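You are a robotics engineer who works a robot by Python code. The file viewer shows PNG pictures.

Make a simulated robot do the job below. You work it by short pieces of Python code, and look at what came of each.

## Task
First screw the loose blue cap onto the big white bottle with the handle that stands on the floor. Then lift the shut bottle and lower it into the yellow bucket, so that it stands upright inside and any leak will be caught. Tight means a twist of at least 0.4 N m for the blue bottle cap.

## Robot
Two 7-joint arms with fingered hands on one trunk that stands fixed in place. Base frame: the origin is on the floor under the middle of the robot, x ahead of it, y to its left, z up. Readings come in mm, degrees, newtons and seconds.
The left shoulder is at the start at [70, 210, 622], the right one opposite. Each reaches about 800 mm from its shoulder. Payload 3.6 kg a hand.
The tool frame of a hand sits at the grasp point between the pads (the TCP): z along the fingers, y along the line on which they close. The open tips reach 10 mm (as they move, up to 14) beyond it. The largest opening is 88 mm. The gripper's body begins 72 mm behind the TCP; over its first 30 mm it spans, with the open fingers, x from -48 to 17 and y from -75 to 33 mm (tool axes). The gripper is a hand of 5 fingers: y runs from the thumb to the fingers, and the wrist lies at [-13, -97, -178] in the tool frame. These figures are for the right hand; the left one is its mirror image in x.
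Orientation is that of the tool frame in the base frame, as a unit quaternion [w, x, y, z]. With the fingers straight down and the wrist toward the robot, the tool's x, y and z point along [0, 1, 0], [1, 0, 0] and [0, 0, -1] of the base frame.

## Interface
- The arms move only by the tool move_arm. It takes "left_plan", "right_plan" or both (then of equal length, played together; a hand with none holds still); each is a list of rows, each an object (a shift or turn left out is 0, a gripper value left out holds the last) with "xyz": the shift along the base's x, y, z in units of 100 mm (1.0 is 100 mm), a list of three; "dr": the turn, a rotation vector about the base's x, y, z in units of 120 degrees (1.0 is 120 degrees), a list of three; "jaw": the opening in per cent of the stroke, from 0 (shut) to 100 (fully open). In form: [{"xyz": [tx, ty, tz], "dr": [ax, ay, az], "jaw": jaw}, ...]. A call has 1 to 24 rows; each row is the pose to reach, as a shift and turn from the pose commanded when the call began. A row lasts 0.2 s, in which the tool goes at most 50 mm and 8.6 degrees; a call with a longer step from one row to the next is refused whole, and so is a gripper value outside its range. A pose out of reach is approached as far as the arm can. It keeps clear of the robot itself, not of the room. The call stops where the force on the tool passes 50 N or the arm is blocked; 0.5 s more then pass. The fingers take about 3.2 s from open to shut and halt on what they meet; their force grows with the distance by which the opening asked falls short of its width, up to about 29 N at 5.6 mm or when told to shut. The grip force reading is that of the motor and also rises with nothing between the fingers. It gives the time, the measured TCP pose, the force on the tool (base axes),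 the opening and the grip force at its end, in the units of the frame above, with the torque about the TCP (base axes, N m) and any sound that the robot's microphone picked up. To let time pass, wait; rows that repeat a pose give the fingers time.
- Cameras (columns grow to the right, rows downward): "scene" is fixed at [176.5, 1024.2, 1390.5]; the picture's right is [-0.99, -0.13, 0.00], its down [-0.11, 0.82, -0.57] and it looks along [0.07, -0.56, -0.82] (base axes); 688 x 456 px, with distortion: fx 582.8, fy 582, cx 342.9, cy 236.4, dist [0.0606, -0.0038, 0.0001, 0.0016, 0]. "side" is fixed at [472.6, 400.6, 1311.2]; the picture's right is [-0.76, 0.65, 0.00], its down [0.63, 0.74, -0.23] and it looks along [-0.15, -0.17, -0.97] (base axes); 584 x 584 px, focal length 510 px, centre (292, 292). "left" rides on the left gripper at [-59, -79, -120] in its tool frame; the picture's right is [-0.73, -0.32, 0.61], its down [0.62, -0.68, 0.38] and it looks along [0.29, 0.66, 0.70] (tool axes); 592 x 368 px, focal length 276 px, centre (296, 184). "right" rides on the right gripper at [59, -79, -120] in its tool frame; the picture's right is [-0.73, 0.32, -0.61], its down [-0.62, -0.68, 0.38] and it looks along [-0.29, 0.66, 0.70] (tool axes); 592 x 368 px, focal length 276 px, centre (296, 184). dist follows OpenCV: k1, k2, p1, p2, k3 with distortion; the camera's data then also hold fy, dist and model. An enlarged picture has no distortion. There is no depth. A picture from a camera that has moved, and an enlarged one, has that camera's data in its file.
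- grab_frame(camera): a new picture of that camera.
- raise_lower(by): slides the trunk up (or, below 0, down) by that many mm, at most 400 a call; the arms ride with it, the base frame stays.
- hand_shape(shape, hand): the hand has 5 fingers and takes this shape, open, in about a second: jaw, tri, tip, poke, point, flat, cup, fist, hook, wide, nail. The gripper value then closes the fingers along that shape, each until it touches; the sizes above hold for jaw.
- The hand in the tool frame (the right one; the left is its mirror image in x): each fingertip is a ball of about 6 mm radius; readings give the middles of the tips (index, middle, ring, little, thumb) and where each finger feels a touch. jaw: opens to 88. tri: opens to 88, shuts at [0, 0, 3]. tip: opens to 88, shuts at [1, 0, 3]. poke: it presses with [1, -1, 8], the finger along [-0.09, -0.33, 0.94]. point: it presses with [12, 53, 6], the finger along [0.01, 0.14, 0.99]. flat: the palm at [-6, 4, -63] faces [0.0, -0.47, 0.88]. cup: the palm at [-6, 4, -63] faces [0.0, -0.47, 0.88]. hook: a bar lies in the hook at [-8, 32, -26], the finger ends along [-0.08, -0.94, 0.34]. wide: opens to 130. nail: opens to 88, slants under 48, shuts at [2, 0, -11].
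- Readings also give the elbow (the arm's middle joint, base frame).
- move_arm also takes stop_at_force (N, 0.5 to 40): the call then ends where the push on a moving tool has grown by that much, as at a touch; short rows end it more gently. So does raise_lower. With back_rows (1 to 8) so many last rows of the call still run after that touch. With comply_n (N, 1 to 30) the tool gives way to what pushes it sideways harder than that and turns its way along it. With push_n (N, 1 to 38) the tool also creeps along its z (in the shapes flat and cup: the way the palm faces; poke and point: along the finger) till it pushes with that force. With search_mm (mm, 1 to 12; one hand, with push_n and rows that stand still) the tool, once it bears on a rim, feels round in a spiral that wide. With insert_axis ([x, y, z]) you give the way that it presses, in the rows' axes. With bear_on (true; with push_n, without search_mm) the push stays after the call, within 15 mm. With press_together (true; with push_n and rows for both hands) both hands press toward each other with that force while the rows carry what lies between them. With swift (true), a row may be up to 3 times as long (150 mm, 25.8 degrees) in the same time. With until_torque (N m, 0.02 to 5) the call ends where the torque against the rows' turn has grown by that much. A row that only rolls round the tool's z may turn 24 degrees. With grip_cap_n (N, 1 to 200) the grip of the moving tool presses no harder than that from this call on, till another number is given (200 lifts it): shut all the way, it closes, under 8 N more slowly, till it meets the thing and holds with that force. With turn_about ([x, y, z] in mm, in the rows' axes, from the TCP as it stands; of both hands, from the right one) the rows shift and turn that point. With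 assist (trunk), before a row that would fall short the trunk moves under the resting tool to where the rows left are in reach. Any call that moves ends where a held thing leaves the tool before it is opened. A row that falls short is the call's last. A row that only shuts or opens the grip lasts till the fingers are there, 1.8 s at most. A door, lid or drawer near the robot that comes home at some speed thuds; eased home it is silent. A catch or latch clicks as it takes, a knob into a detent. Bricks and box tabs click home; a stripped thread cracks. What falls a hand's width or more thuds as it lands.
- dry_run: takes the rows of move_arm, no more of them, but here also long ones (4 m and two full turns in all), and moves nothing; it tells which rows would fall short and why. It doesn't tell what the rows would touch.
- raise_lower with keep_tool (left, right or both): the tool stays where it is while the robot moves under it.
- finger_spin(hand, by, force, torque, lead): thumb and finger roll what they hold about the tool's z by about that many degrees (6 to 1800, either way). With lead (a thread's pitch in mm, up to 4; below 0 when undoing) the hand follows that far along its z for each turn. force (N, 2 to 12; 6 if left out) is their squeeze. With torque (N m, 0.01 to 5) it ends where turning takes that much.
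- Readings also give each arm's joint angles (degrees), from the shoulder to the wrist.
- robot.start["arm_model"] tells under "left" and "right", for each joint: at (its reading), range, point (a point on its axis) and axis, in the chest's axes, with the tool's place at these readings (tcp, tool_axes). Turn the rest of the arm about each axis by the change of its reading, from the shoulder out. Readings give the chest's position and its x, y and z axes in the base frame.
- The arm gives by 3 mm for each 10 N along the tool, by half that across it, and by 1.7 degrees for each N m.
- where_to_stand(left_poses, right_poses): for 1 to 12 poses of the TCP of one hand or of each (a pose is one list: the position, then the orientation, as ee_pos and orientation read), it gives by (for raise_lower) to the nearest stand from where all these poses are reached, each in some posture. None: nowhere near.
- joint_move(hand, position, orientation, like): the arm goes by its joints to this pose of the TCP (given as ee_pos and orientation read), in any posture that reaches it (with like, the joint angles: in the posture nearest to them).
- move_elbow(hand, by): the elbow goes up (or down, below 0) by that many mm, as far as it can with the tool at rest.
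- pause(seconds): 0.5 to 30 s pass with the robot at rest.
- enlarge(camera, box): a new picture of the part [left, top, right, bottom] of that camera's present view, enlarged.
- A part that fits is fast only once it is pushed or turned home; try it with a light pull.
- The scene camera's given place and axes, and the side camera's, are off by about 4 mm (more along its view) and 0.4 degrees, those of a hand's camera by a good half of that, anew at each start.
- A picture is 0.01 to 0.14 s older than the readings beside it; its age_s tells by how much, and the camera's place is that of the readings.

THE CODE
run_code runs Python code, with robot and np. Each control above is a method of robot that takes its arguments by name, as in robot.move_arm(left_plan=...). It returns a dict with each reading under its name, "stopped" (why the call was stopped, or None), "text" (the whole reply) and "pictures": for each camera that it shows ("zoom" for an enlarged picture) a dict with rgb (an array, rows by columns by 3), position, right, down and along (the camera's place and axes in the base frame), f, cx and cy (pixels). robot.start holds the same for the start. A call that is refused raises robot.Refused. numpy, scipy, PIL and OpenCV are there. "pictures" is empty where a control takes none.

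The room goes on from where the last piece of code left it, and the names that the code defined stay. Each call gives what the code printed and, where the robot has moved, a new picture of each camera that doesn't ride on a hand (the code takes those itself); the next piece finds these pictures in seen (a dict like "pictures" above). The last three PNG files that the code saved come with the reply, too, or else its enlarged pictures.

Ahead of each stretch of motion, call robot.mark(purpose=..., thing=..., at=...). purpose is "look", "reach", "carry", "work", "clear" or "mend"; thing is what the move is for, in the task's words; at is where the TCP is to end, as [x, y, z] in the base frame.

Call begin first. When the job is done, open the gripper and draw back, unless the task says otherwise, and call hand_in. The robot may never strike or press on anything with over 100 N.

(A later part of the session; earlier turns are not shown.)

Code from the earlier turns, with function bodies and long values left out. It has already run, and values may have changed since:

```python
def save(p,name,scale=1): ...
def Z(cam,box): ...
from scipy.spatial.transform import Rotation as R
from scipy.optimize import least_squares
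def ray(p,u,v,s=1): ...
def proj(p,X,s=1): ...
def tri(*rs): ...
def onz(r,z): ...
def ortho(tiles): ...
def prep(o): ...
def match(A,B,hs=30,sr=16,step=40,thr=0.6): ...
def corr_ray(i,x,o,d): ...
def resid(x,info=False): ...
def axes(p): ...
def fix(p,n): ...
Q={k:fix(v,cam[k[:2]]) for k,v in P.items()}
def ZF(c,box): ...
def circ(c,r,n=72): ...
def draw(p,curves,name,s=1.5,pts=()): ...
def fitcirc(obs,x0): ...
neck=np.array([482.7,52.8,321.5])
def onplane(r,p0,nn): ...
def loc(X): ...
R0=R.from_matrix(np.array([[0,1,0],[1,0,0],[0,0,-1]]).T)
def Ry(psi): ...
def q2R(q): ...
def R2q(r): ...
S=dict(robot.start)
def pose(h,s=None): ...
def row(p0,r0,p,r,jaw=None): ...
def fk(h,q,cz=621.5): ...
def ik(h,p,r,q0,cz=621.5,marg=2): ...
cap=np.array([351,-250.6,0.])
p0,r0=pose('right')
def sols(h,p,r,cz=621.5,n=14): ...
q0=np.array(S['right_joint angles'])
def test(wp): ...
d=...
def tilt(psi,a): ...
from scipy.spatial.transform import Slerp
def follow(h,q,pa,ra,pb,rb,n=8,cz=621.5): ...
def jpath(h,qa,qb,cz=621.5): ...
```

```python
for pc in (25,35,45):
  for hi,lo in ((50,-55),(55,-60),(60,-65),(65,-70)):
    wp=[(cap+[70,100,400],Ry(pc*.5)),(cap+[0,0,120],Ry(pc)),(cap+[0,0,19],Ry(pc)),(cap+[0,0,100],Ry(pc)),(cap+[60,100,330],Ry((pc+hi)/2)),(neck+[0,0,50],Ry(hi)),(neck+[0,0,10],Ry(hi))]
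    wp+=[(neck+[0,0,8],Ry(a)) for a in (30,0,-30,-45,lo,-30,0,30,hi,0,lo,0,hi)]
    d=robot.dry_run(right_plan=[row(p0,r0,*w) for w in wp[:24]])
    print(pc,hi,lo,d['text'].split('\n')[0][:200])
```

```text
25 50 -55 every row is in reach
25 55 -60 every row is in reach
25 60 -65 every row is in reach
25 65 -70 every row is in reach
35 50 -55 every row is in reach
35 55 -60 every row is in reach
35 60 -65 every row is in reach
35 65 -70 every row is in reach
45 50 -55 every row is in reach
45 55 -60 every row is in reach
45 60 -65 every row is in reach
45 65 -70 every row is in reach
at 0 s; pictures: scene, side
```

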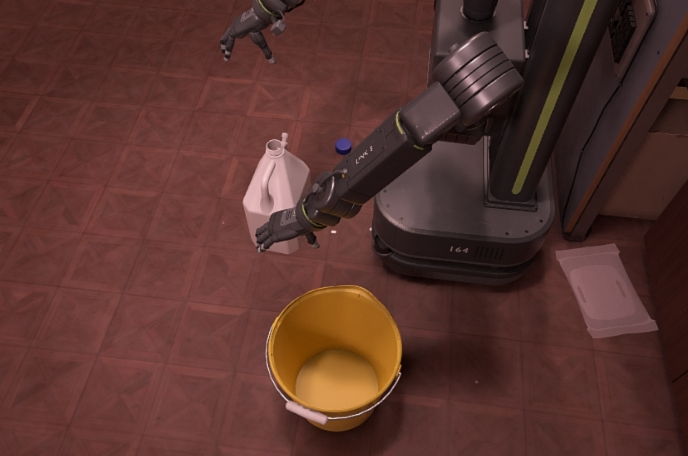

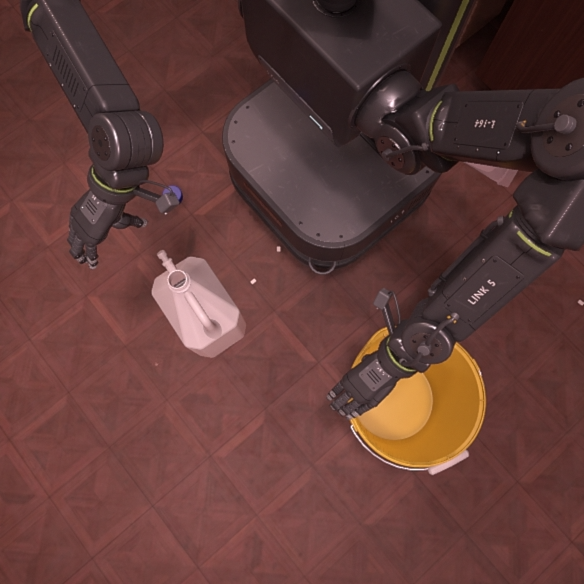

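```python
from scipy.interpolate import PchipInterpolator, CubicSpline
def path(p0,r0,wps,step=42,astep=7.5,jaw0=None,jaw1=None,n=None,ease=True):
    """smooth rows through waypoints [(p,r),...]"""
    ps=np.array([p0]+[w[0] for w in wps],float)
    rv=np.array([[0,0,0]]+[np.degrees((w[1]*r0.inv()).as_rotvec()) for w in wps],float)
    seg=np.maximum(np.linalg.norm(np.diff(ps,axis=0),axis=1)/step,np.linalg.norm(np.diff(rv,axis=0),axis=1)/astep)+1e-6
    s=np.r_[0,np.cumsum(seg)]
    f=PchipInterpolator(s,np.c_[ps,rv])
    u=np.linspace(0,s[-1],600);Y=f(u)
    L=np.r_[0,np.cumsum(np.maximum(np.linalg.norm(np.diff(Y[:,:3],axis=0),axis=1)/step,np.linalg.norm(np.diff(Y[:,3:],axis=0),axis=1)/astep))]
    if n is None: n=int(np.ceil(L[-1]))+(1 if ease else 0)
    w=np.ones(n)
    if ease and n>2: w[0]=0.55;w[-1]=0.45
    t=np.cumsum(w)/w.sum()
    rows=[]
    for k in t:
        y=f(np.interp(k*L[-1],L,u))
        d={'xyz':[float(v) for v in (y[:3]-p0)/100],'dr':[float(v) for v in y[3:]/120]}
        if jaw1 is not None: d['jaw']=float(jaw1 if jaw0 is None else jaw0+(jaw1-jaw0)*k)
        rows.append(d)
    return rows
def upd(r,h=None):
    global S
    S=dict(S);S.update(r)
    print('t',r.get('time_s'),'stopped:',r['stopped'])
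    for l in r['text'].split('\n'):
        if h is None or not l.startswith({'left':'right_','right':'left_'}[h]): print('  ',l)
    return r
robot.mark(purpose='reach',thing='blue cap',at=[351,-250.6,19])
upd(robot.hand_shape(shape='tri',hand='right'),'right')
p0,r0=pose('right')
rows=path(p0,r0,[(cap+[70,100,400],Ry(22)),(cap+[0,0,85],Ry(40))],jaw1=82)
print(len(rows),robot.dry_run(right_plan=rows)['text'])
```

```text
t 0.9 stopped: None
   time_s: 0.9
   right_ee_pos: [516.8, 33.4, 565.6]
   right_orientation: [0.0, 0.707, 0.707, -0.002]
   right_contact_force: [-1.4, 0.3, 0.5]
   right_ft_torque: [0.01, 0.03, 0.03]
   right_opening: 86.5
   right_grasp_force: 0.1
   right_shape: tri
   right_fingertips: [[7.0, 48.7, 2.1], [-7.2, 49.9, 2.4], [-21.0, -6.5, -42.0], [-31.6, -7.3, -46.4], [0.8, -49.9, 0.9]]
   right_joint angles: [116.4, 15.3, -98.1, 98.5, -101.9, 80.9, -95.1]
   right_elbow: [344.4, -262.1, 754.3]
   trunk travel left (down, up): [-158.0, 782.0]
   chest position: [1.2, 0.4, 621.5]
   chest axes: [[1.0, 0.0001, -0.0021], [-0.0001, 1.0, -0.0013], [0.0021, 0.0013, 1.0]]
16 every row is in reach
right fingertips at the last pose, as now bent (base frame): [[383.0, -215.0, 83.0], [392.0, -225.0, 82.0], [359.0, -272.0, 127.0], [363.0, -281.0, 133.0], [311.0, -284.0, 84.0]]
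at 1 s; pictures: scene, side
```

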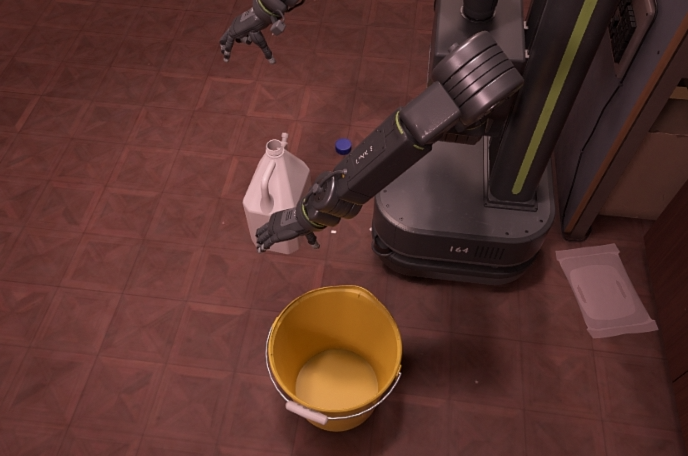

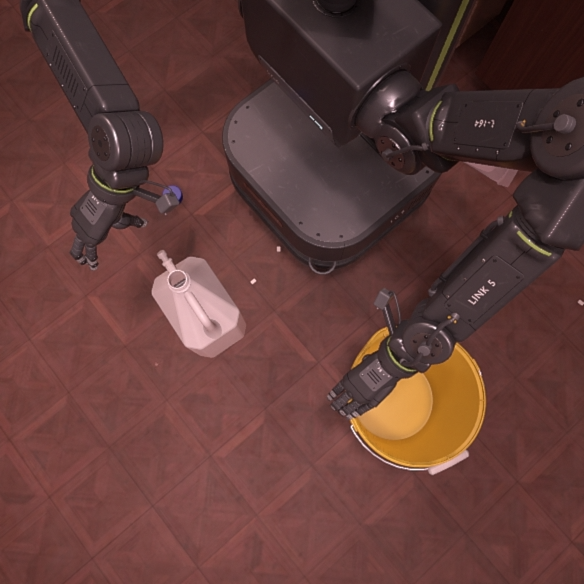

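```python
upd(robot.move_arm(right_plan=rows),'right')
def GF(c): return fix(robot.grab_frame(camera=c)['pictures'][c],c)
def tips(h):
    p,r=pose(h);return p+r.apply(np.array(S[h+'_fingertips']))
Q['r1']=GF('right')
draw(Q['r1'],[circ(cap+[0,0,23.5],25.6),circ(cap,25.6)],'a.png',2,pts=tips('right'));
```

```text
t 4.8 stopped: None
   time_s: 4.8
   right_ee_pos: [350.1, -253.1, 84.9]
   right_orientation: [-0.001, 0.424, 0.906, 0.0]
   right_contact_force: [0.1, -1.1, 0.3]
   right_ft_torque: [-0.02, 0.02, -0.02]
   right_opening: 72.3
   right_grasp_force: 0.1
   right_shape: tri
   right_fingertips: [[6.8, 41.3, 2.1], [-6.8, 42.4, 3.5], [-20.9, -6.3, -47.3], [-30.8, -6.7, -51.5], [0.6, -43.1, 3.1]]
   right_joint angles: [23.2, 62.9, -80.1, 98.8, -164.1, 13.5, -142.6]
   right_elbow: [139.1, -470.1, 472.9]
   right joints allow a turn about the tool's z of: [0.0, -40.0]
   trunk travel left (down, up): [-158.0, 782.0]
   chest position: [0.6, -0.4, 621.4]
   chest axes: [[1.0, -0.0001, -0.0013], [0.0001, 1.0, -0.0001], [0.0013, 0.0001, 1.0]]
at 5 s; pictures: scene, side, a.png
```

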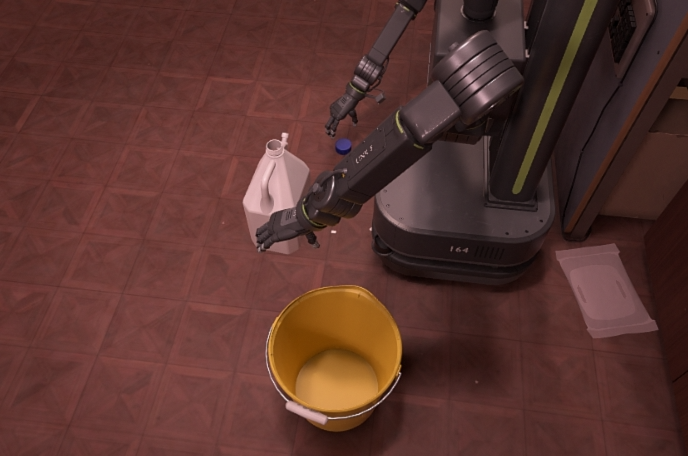

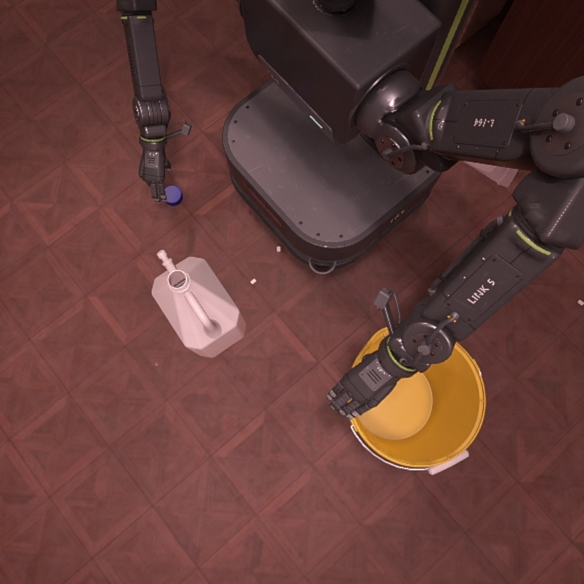

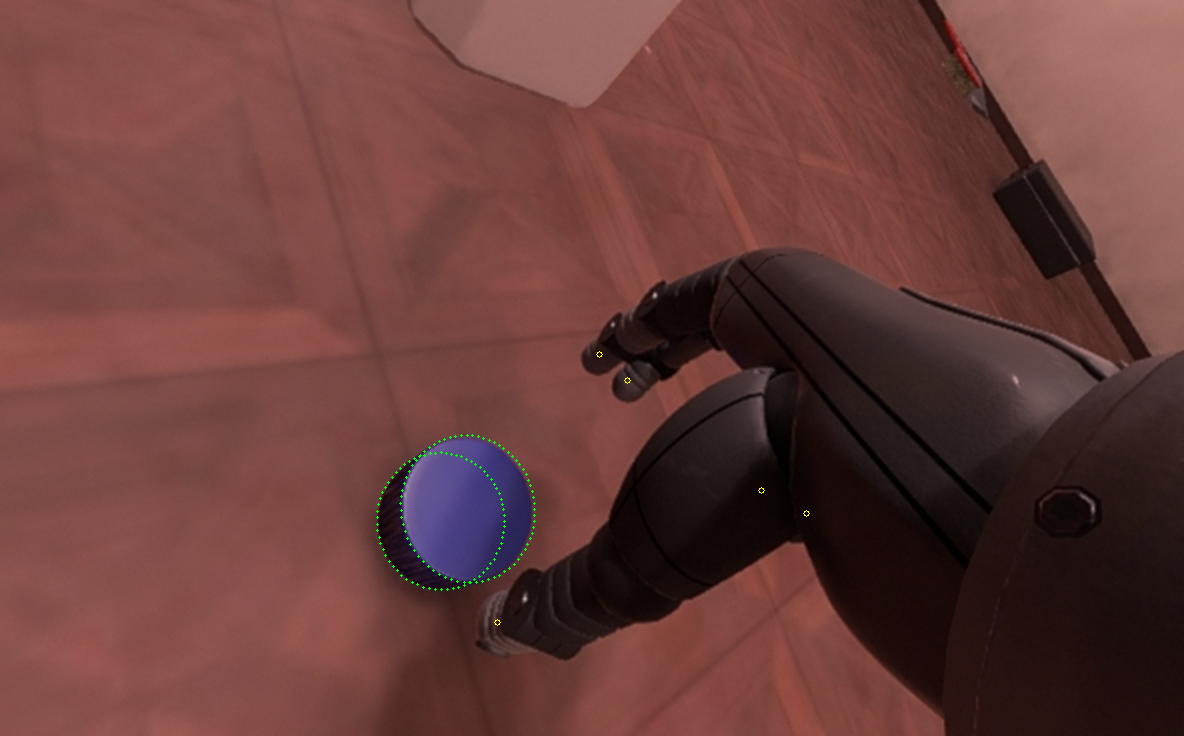

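```python
p0,r0=pose('right')
rows=path(p0,r0,[(cap+[0,0,17],Ry(40))],step=22)
print(len(rows),robot.dry_run(right_plan=rows)['text'])
upd(robot.move_arm(right_plan=rows+[dict(rows[-1],jaw=0)]),'right')
Q['r2']=ZF('right',[190,160,350,320])
draw(Q['r2'],[circ(cap+[0,0,23.5],25.6),circ(cap,25.6)],'a.png',2,pts=tips('right'));
Q['sc2']=ZF('scene',[313,110,373,165])
draw(Q['sc2'],[circ(cap+[0,0,23.5],25.6),circ(cap,25.6)],'b.png',1.5,pts=tips('right'));
```

```text
5 every row is in reach
right fingertips at the last pose, as now bent (base frame): [[378.0, -217.0, 14.0], [387.0, -228.0, 13.0], [359.0, -270.0, 64.0], [365.0, -278.0, 68.0], [318.0, -277.0, 14.0]]
t 8.3 stopped: None
   time_s: 8.3
   right_ee_pos: [351.4, -249.3, 15.2]
   right_orientation: [0.002, 0.423, 0.906, 0.002]
   right_contact_force: [-0.2, -0.1, -0.2]
   right_ft_torque: [0.01, 0.0, 0.03]
   right_opening: 35.5
   right_grasp_force: 28.8
   right_shape: tri
   right_fingertips: [[9.0, 27.5, 3.3], [-7.0, 27.5, 3.4], [-21.3, -6.3, -50.6], [-29.6, -6.6, -56.3], [-0.7, -27.4, 2.0]]
   right_touch: [[8.2, 23.5, 3.9], [-4.4, 24.6, 2.8], -, -, [-0.3, -25.1, 2.3]]
   right_joint angles: [17.0, 51.7, -75.2, 81.0, -158.8, 5.8, -153.7]
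   right_elbow: [137.6, -434.4, 422.2]
   right joints allow a turn about the tool's z of: [20.0, -50.0]
   trunk travel left (down, up): [-158.0, 782.0]
   chest position: [0.6, -0.3, 621.8]
   chest axes: [[1.0, 0.0, -0.0013], [0.0, 1.0, -0.0002], [0.0013, 0.0002, 1.0]]
at 8 s; pictures: scene, side, a.png, b.png
```

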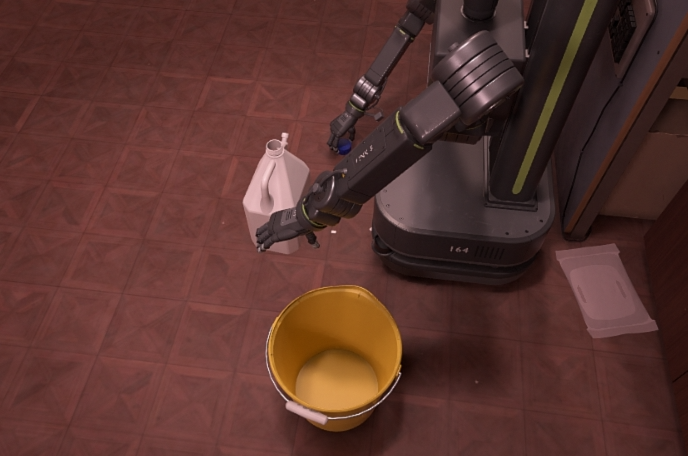

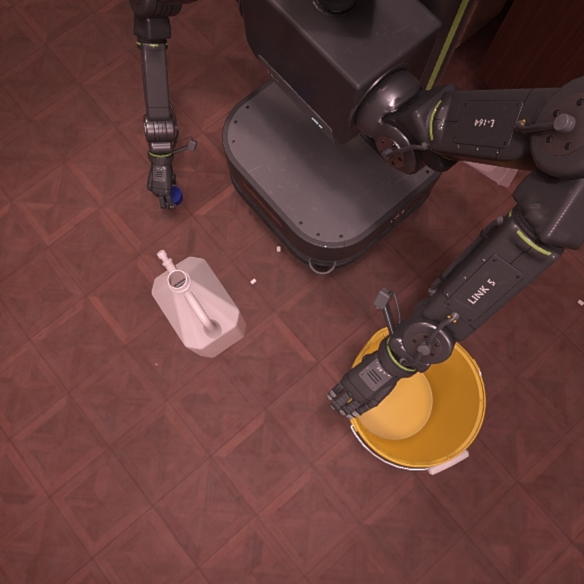

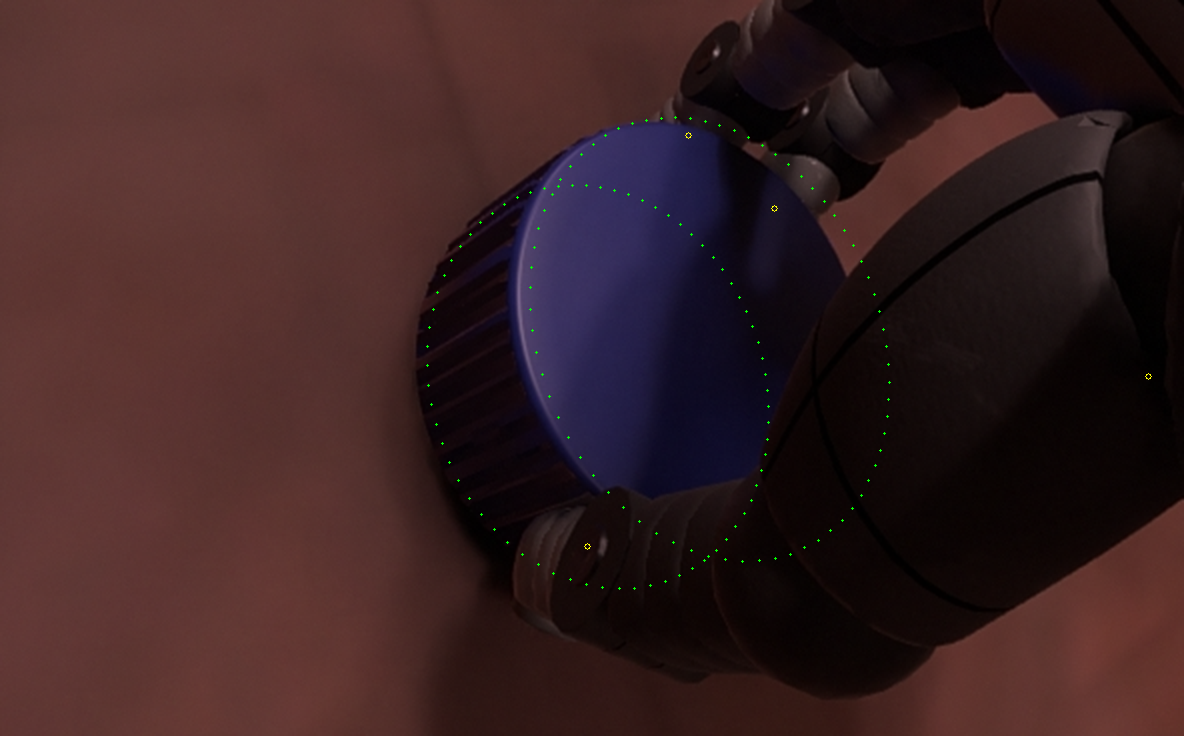

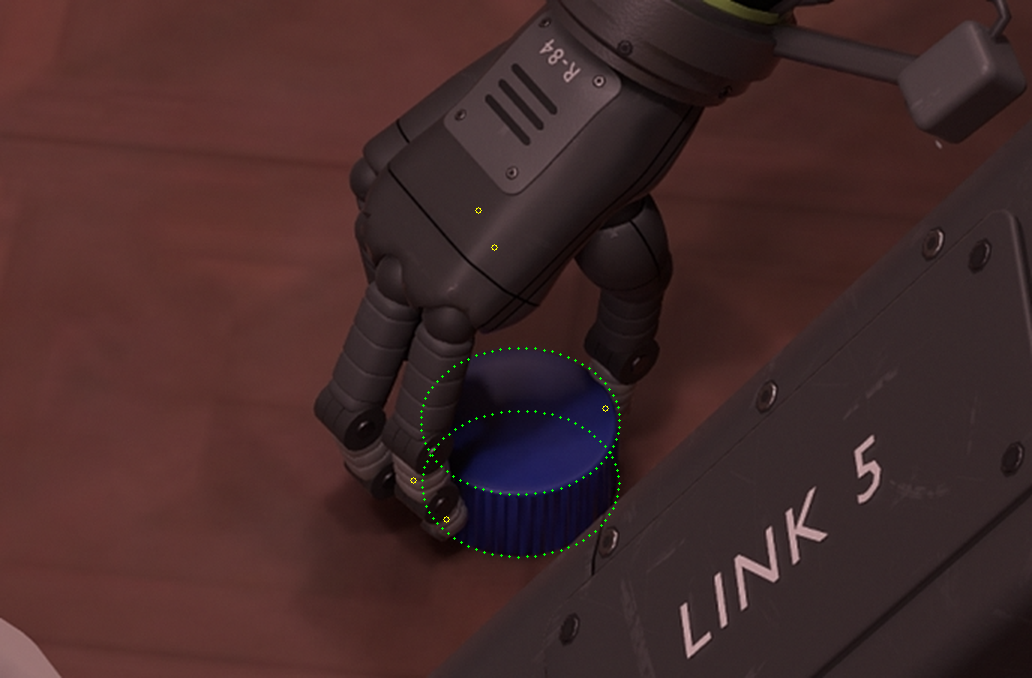

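```python
pose_grasp=pose('right')
robot.mark(purpose='carry',thing='blue cap',at=[482.7,52.8,330])
p0,r0=pose('right')
rows=path(p0,r0,[(p0+[3,4,90],Ry(40)),(cap+[50,100,320],Ry(43)),(neck+[-22,-50,62],Ry(55)),(neck+[0,0,42],Ry(60))],step=40)
d=robot.dry_run(right_plan=rows)['text'];print(len(rows),d)
if d.startswith('every'):
    upd(robot.move_arm(right_plan=rows),'right')
    Q['r3']=ZF('right',[170,165,330,325])
    Q['sc3']=ZF('scene',[240,105,310,175])
    Q['si3']=ZF('side',[135,235,215,315])
    p,r=pose('right')
    cs=[circ(p+[0,0,8],25.6),circ(p-[0,0,15.5],25.6),circ(neck,20.2),circ(neck-[0,0,21],23.5)]
    draw(Q['r3'],cs,'a.png',2);draw(Q['sc3'],cs,'b.png',1.5);draw(Q['si3'],cs,'c.png',1.5);
```

```text
16 every row is in reach
right fingertips at the last pose, as now bent (base frame): [[487.0, 80.0, 362.0], [501.0, 72.0, 362.0], [497.0, 37.0, 416.0], [505.0, 31.0, 421.0], [469.0, 28.0, 363.0]]
t 12.6 stopped: None
   time_s: 12.6
   right_ee_pos: [482.6, 52.3, 367.4]
   right_orientation: [-0.002, 0.256, 0.967, 0.001]
   right_contact_force: [0.3, -0.1, -0.3]
   right_ft_torque: [0.02, 0.01, 0.01]
   right_opening: 34.2
   right_grasp_force: 29.6
   right_shape: tri
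   right_fingertips: [[7.9, 27.5, 2.3], [-6.8, 26.3, 3.4], [-21.1, -4.5, -54.5], [-31.3, -4.5, -59.0], [0.9, -28.1, 3.5]]
   right_touch: [[7.9, 24.8, 2.6], [-6.8, 23.1, 2.9], -, -, [0.5, -25.0, 3.7]]
   right_joint angles: [68.4, 24.5, -78.0, 102.5, -118.4, 60.7, -163.4]
   right_elbow: [343.5, -314.0, 521.4]
   right joints allow a turn about the tool's z of: [130.0, 0.0]
   trunk travel left (down, up): [-158.0, 782.0]
   chest position: [1.1, 0.6, 622.3]
   chest axes: [[1.0, 0.0001, -0.0022], [-0.0001, 1.0, -0.0011], [0.0022, 0.0011, 1.0]]
at 13 s; pictures: scene, side, a.png, b.png, c.png
```

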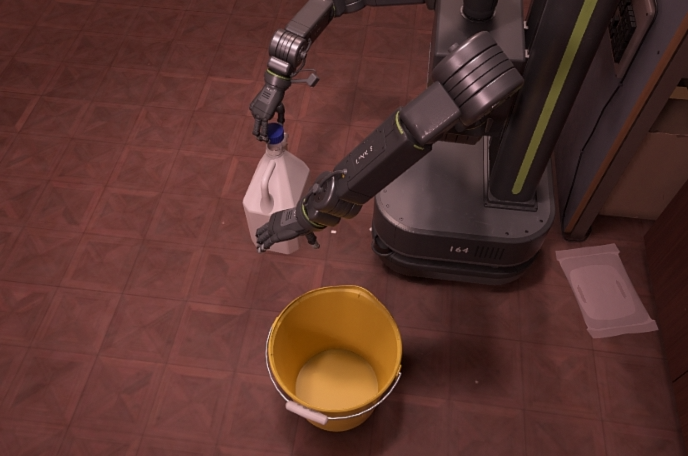

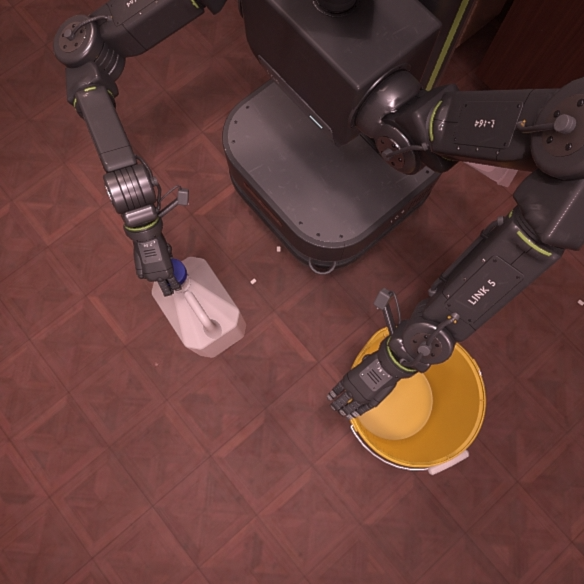

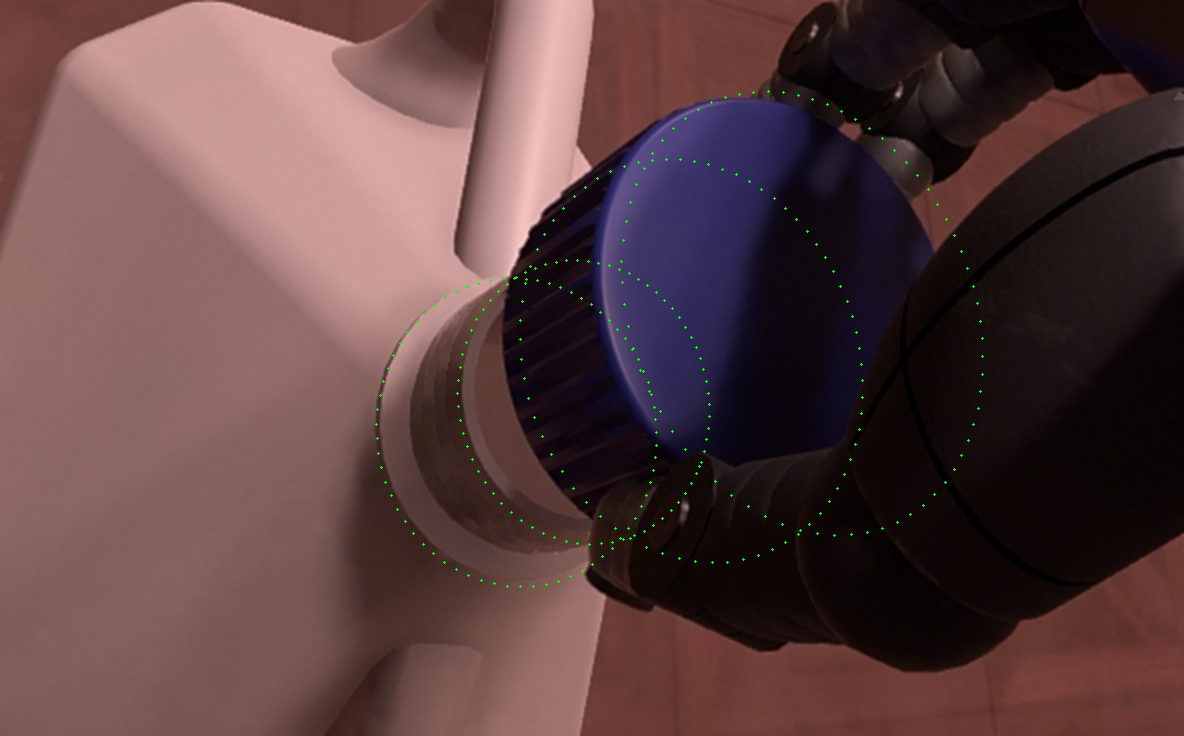

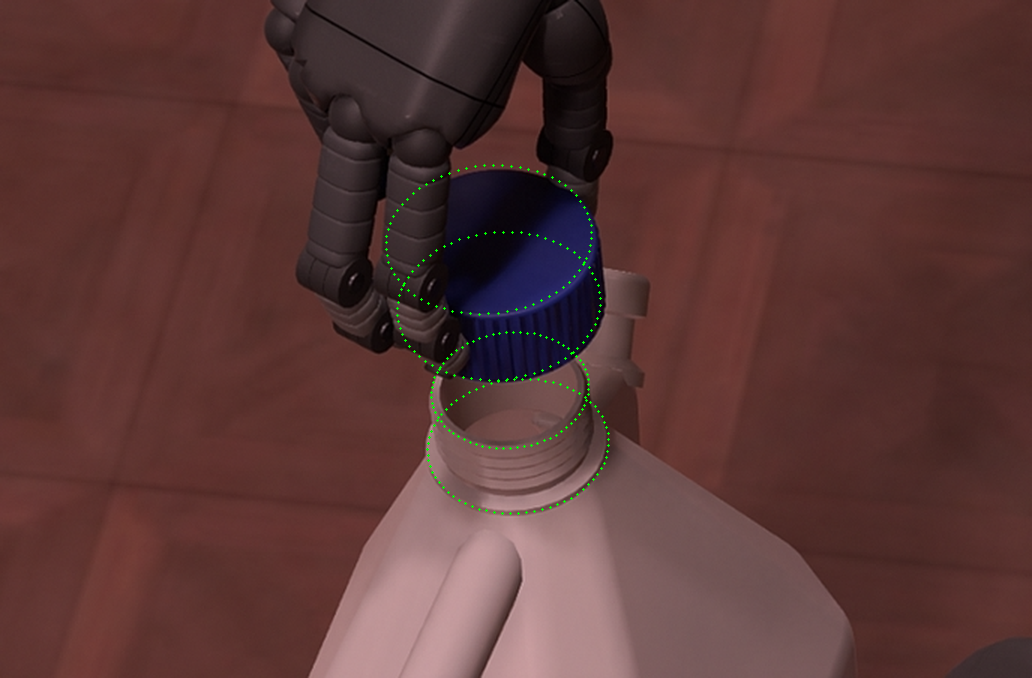

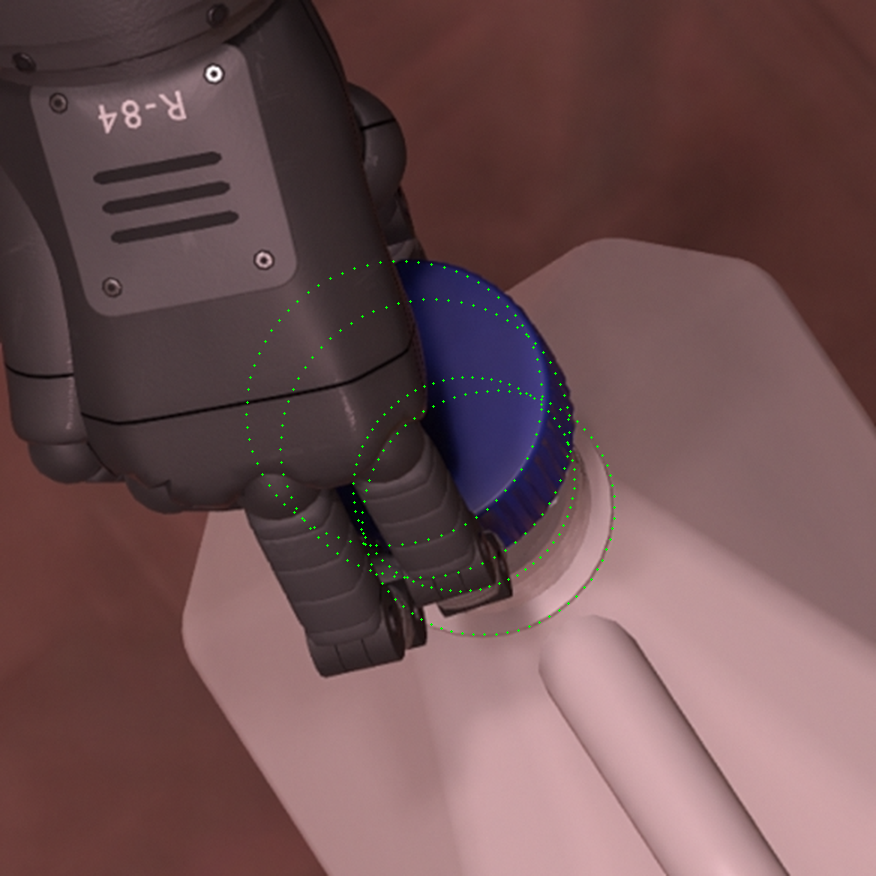

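```python
def fitcap(top,bot,x0,r=25.4,h=22.8):
    def f(x):
        nn=R.from_rotvec(np.radians([x[3],x[4],0])).apply([0,0,1])
        e=[np.linalg.norm(onplane(rr,x[:3],nn)-x[:3])-x[5] for rr in top]
        cb=x[:3]-nn*x[7]
        e+=[np.linalg.norm(onplane(rr,cb,nn)-cb)-x[6] for rr in bot]
        return np.r_[e,(x[5]-r+.4)*.5,(x[6]-r)*.5,(x[7]-h)*.3]
    s=least_squares(f,np.r_[x0,0,0,r,r,h]);return s.x,np.abs(s.fun).max()
top=[ray(Q['r3'],u,v,2) for u,v in [(597,265),(618,180),(680,112),(745,98),(860,142),(925,230),(615,375),(660,445)]]+[ray(Q['sc3'],u,v,1.5) for u,v in [(500,169),(455,176),(560,186),(597,238),(560,296),(500,317),(470,315)]]+[ray(Q['si3'],u,v,1.5) for u,v in [(410,261),(480,283),(546,400),(520,475),(475,514)]]
bot=[ray(Q['r3'],u,v,2) for u,v in [(502,335),(515,265),(515,420),(545,475),(585,516)]]+[ray(Q['sc3'],u,v,1.5) for u,v in [(500,381),(550,373),(590,342),(605,305)]]+[ray(Q['si3'],u,v,1.5) for u,v in [(574,440),(555,505),(515,545)]]
x,e=fitcap(top,bot,p+[0,0,8]);print(x,e,'offset from TCP',x[:3]-p, r.inv().apply(x[:3]-p))
obs=[ray(Q['r3'],u,v,2) for u,v in [(381,420),(400,340),(450,293),(400,510),(450,565),(520,584)]]+[ray(Q['sc3'],u,v,1.5) for u,v in [(428,452),(608,440),(515,511),(460,497),(575,494)]]+[ray(Q['si3'],u,v,1.5) for u,v in [(612,510),(490,634),(575,595),(590,440)]]
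print('collar',fitcirc(obs,[482,53,301,23]))
```

```text
[480.67  52.08 374.02  -0.59  -1.96  24.89  25.88  22.41] 1.1835175903065505 offset from TCP [-1.93 -0.22  6.62] [ 1.6  -1.14 -6.62]
collar (array([482.63,  52.84, 301.38,  23.39]), np.float64(0.5088119557933872))
at 13 s; pictures: none, as the robot has not moved
```

```python
p0,r0=pose('right')
dzs=np.cumsum([5,5,5,5,4,3,3,3,3,2.5,2,2,1.5,1.5,1.5,1.5,1.5,1.5,1.5])
rows=[row(p0,r0,p0+np.array([1.5,0.8,0])*min(1,dz/15)-[0,0,dz],Ry(60)) for dz in dzs]
upd(robot.move_arm(right_plan=rows,stop_at_force=4),'right')
def look_cap():
    Q['r3']=ZF('right',[170,165,330,325]);Q['sc3']=ZF('scene',[240,115,310,185]);Q['si3']=ZF('side',[135,240,255,360])
    p,r=pose('right')
    cs=[circ([neck[0],neck[1],p[2]+6.8],25.2),circ([neck[0],neck[1],p[2]-15.7],25.6)]
    pts=[[563.21, 139.2 , 187.53],[540.91, 166.38, 187.26],[450.33, 177.53, 191.27],[407.99,   9.67, 191.23],[429.  , -16.46, 191.28],[547.63,  -3.81, 194.14],[474.53,-31.5,277.83],[485.18,76.12,293.06],[495.96,172.15,191.4]]
    draw(Q['r3'],cs,'a.png',1.5,pts);draw(Q['sc3'],cs,'b.png',1.5,pts);draw(Q['si3'],cs,'c.png',1.2,pts)
look_cap()
```

```text
t 14.9 stopped: stopped in row 9 (right hand): the force on the tool changed by as much as was asked; the commanded pose now lies on the row's line, as far along as the tool got
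   time_s: 14.9
   right_ee_pos: [483.2, 53.5, 337.7]
   right_orientation: [-0.002, 0.26, 0.966, -0.003]
   right_contact_force: [-1.0, 0.8, 0.1]
   right_ft_torque: [0.05, 0.0, 0.0]
   right_opening: 34.8
   right_grasp_force: 28.1
   right_shape: tri
   right_fingertips: [[6.7, 26.6, 3.1], [-7.9, 25.8, 3.8], [-21.6, -3.5, -54.9], [-30.7, -4.3, -60.0], [0.9, -28.1, 3.5]]
   right_touch: [[5.7, 24.6, 2.6], [-7.2, 23.0, 3.1], -, -, [1.2, -26.0, 2.4]]
   right_joint angles: [65.9, 24.0, -79.9, 100.7, -121.5, 58.3, -163.3]
   right_elbow: [339.6, -310.3, 507.4]
   right joints allow a turn about the tool's z of: [130.0, -10.0]
   trunk travel left (down, up): [-158.0, 782.0]
   chest position: [1.0, 0.6, 622.3]
   chest axes: [[1.0, 0.0, -0.002], [0.0, 1.0, -0.0011], [0.002, 0.0011, 1.0]]
   stopped in row 9 (right hand): the force on the tool changed by as much as was asked; the commanded pose now lies on the row's line, as far along as the tool got
at 15 s; pictures: scene, side, a.png, b.png, c.png
```

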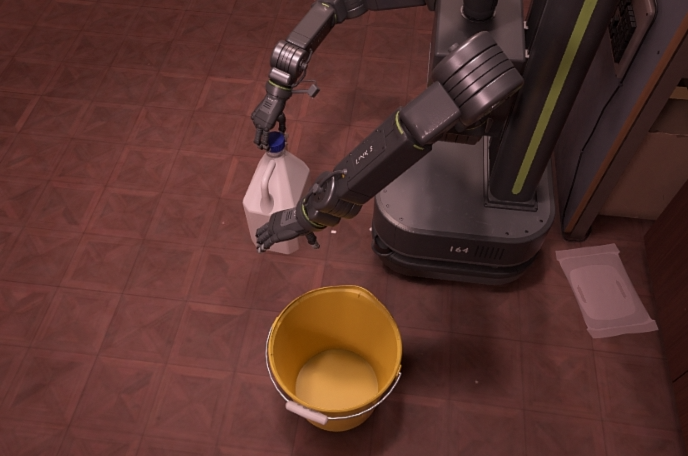

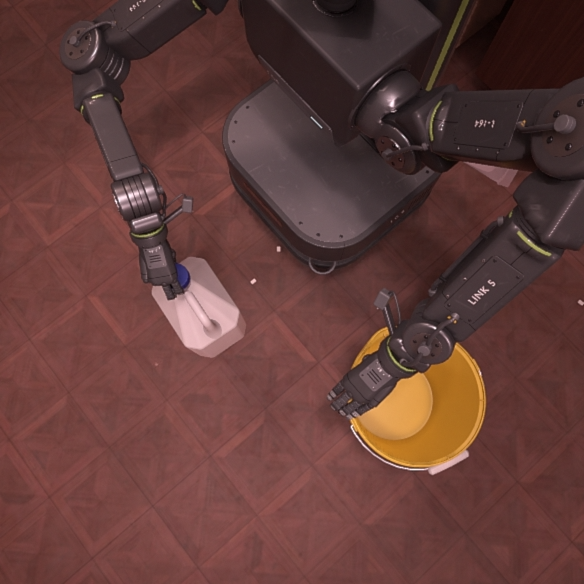

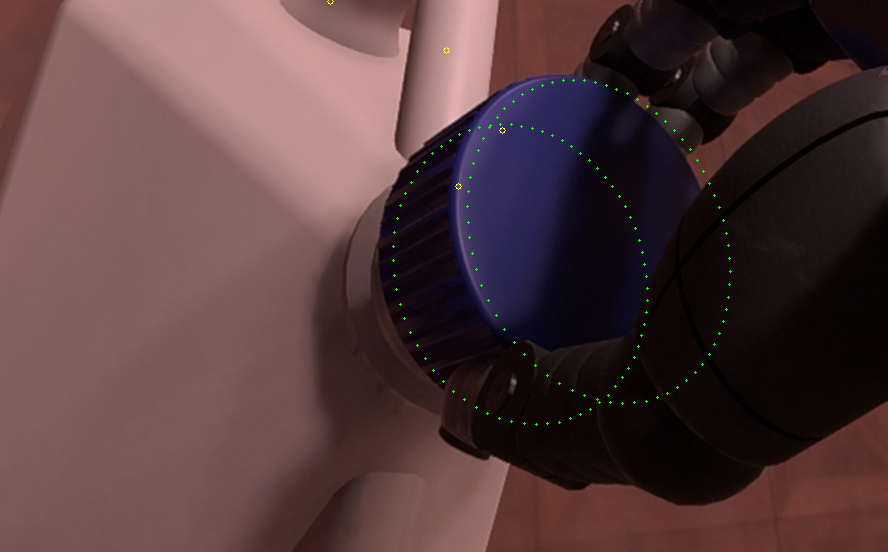

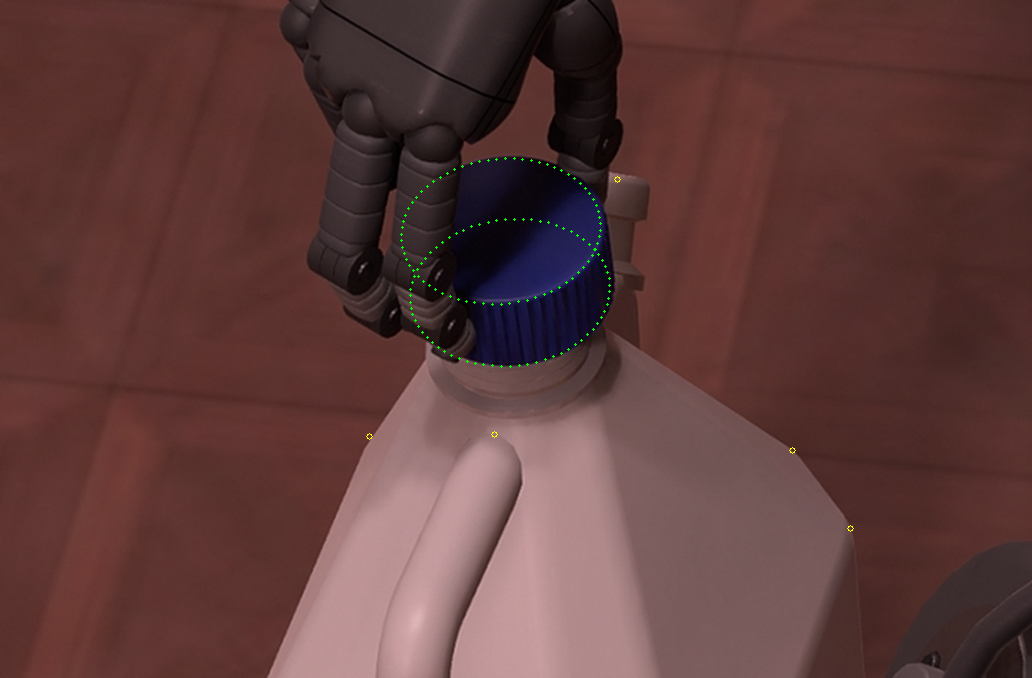

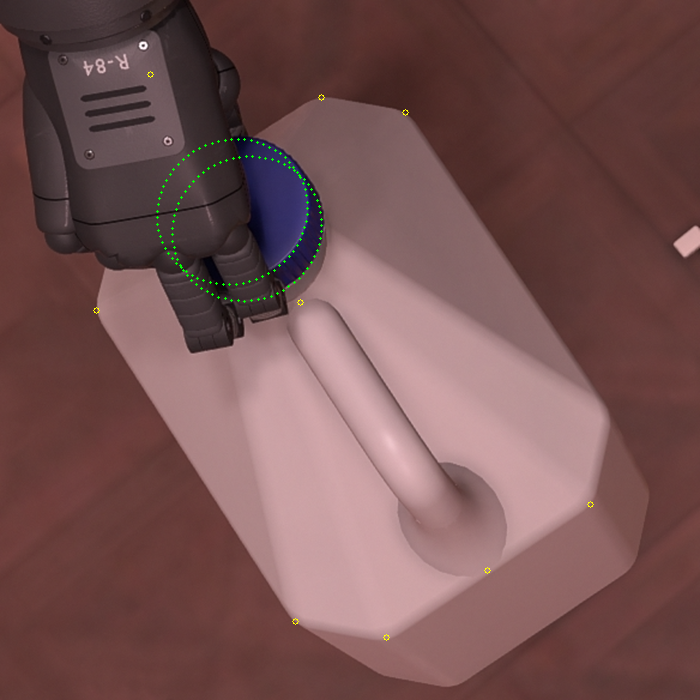

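```python
Q['r3']=ZF('right',[200,180,320,300]);Q['sc3']=ZF('scene',[256,128,296,162]);Q['si3']=ZF('side',[158,255,198,295])
p,r=pose('right')
cs=[circ([neck[0],neck[1],p[2]+6.8],25.2),circ([neck[0],neck[1],p[2]-15.7],25.6),circ([482.63,52.84,301.38],23.39)]
draw(Q['r3'],cs,'a.png',2);draw(Q['sc3'],cs,'b.png',1.5);draw(Q['si3'],cs,'c.png',1.5);
```

```text
at 15 s; pictures: a.png, b.png, c.png
```

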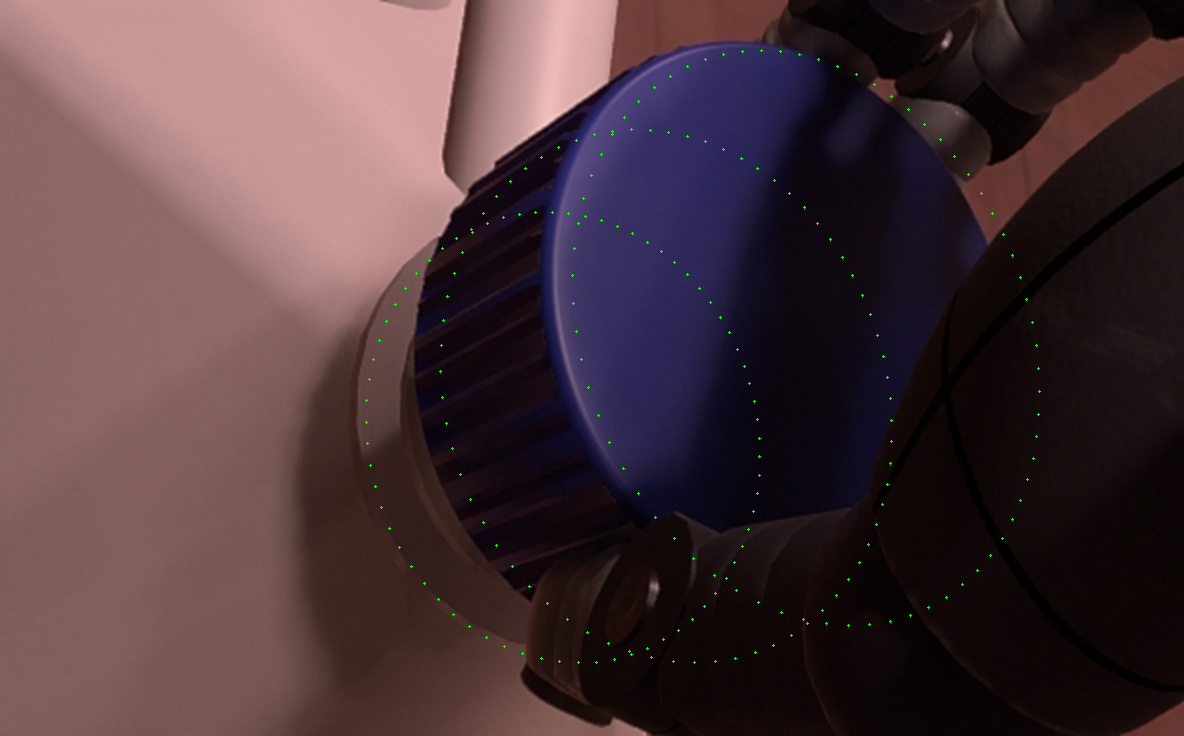

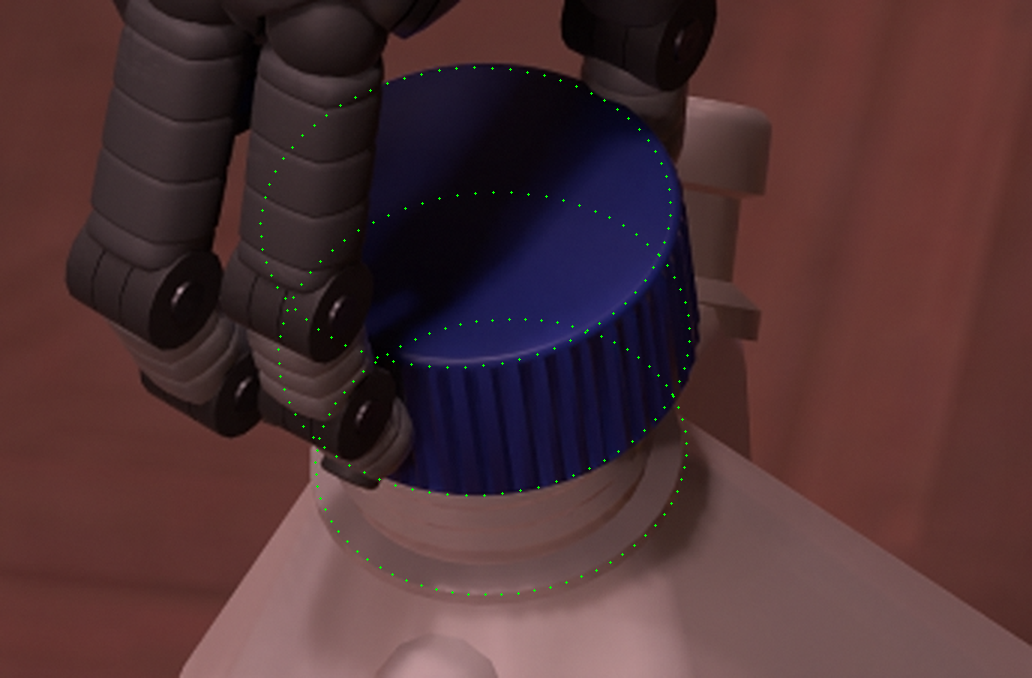

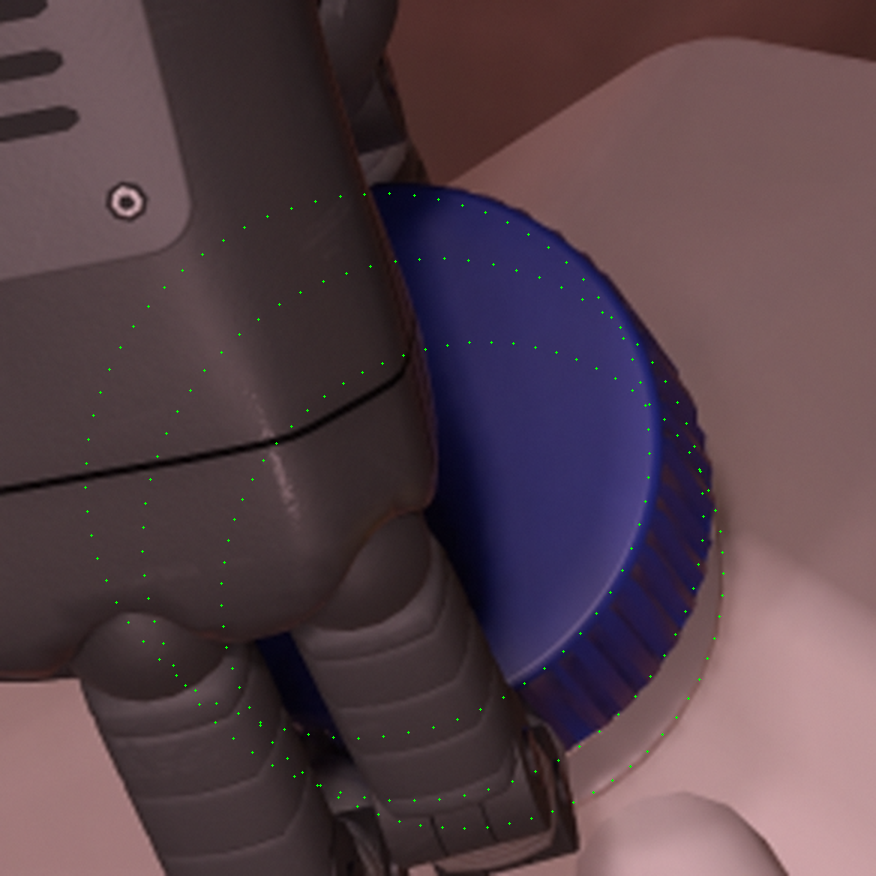

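```python
p0,r0=pose('right')
rows=[{'xyz':[0.01,0.002,0]}]*7
upd(robot.move_arm(right_plan=rows,push_n=5),'right')
look_cap()
```

```text
t 17.0 stopped: None
   time_s: 17.0
   right_ee_pos: [484.5, 53.5, 331.9]
   right_orientation: [-0.001, 0.26, 0.966, -0.003]
   right_contact_force: [1.0, 1.6, 0.5]
   right_mean force: [0.25, 0.41, 1.42]
   right_ft_torque: [0.05, -0.01, 0.0]
   right_opening: 36.7
   right_grasp_force: 26.1
   right_shape: tri
   right_fingertips: [[6.5, 27.9, 3.5], [-6.2, 27.0, 4.3], [-21.6, -3.5, -54.9], [-30.7, -4.3, -60.0], [-1.0, -28.7, 1.8]]
   right_touch: [[7.6, 23.4, 4.2], [-5.6, 24.7, 3.6], -, -, [-1.1, -25.4, 1.7]]
   right_joint angles: [65.5, 23.9, -80.2, 100.1, -122.0, 57.6, -163.5]
   right_elbow: [339.1, -309.4, 504.8]
   right joints allow a turn about the tool's z of: [130.0, -10.0]
   trunk travel left (down, up): [-158.0, 782.0]
   chest position: [1.1, 0.7, 622.3]
   chest axes: [[1.0, 0.0001, -0.0021], [-0.0001, 1.0, -0.0012], [0.0021, 0.0012, 1.0]]
at 17 s; pictures: scene, side, a.png, b.png, c.png
```

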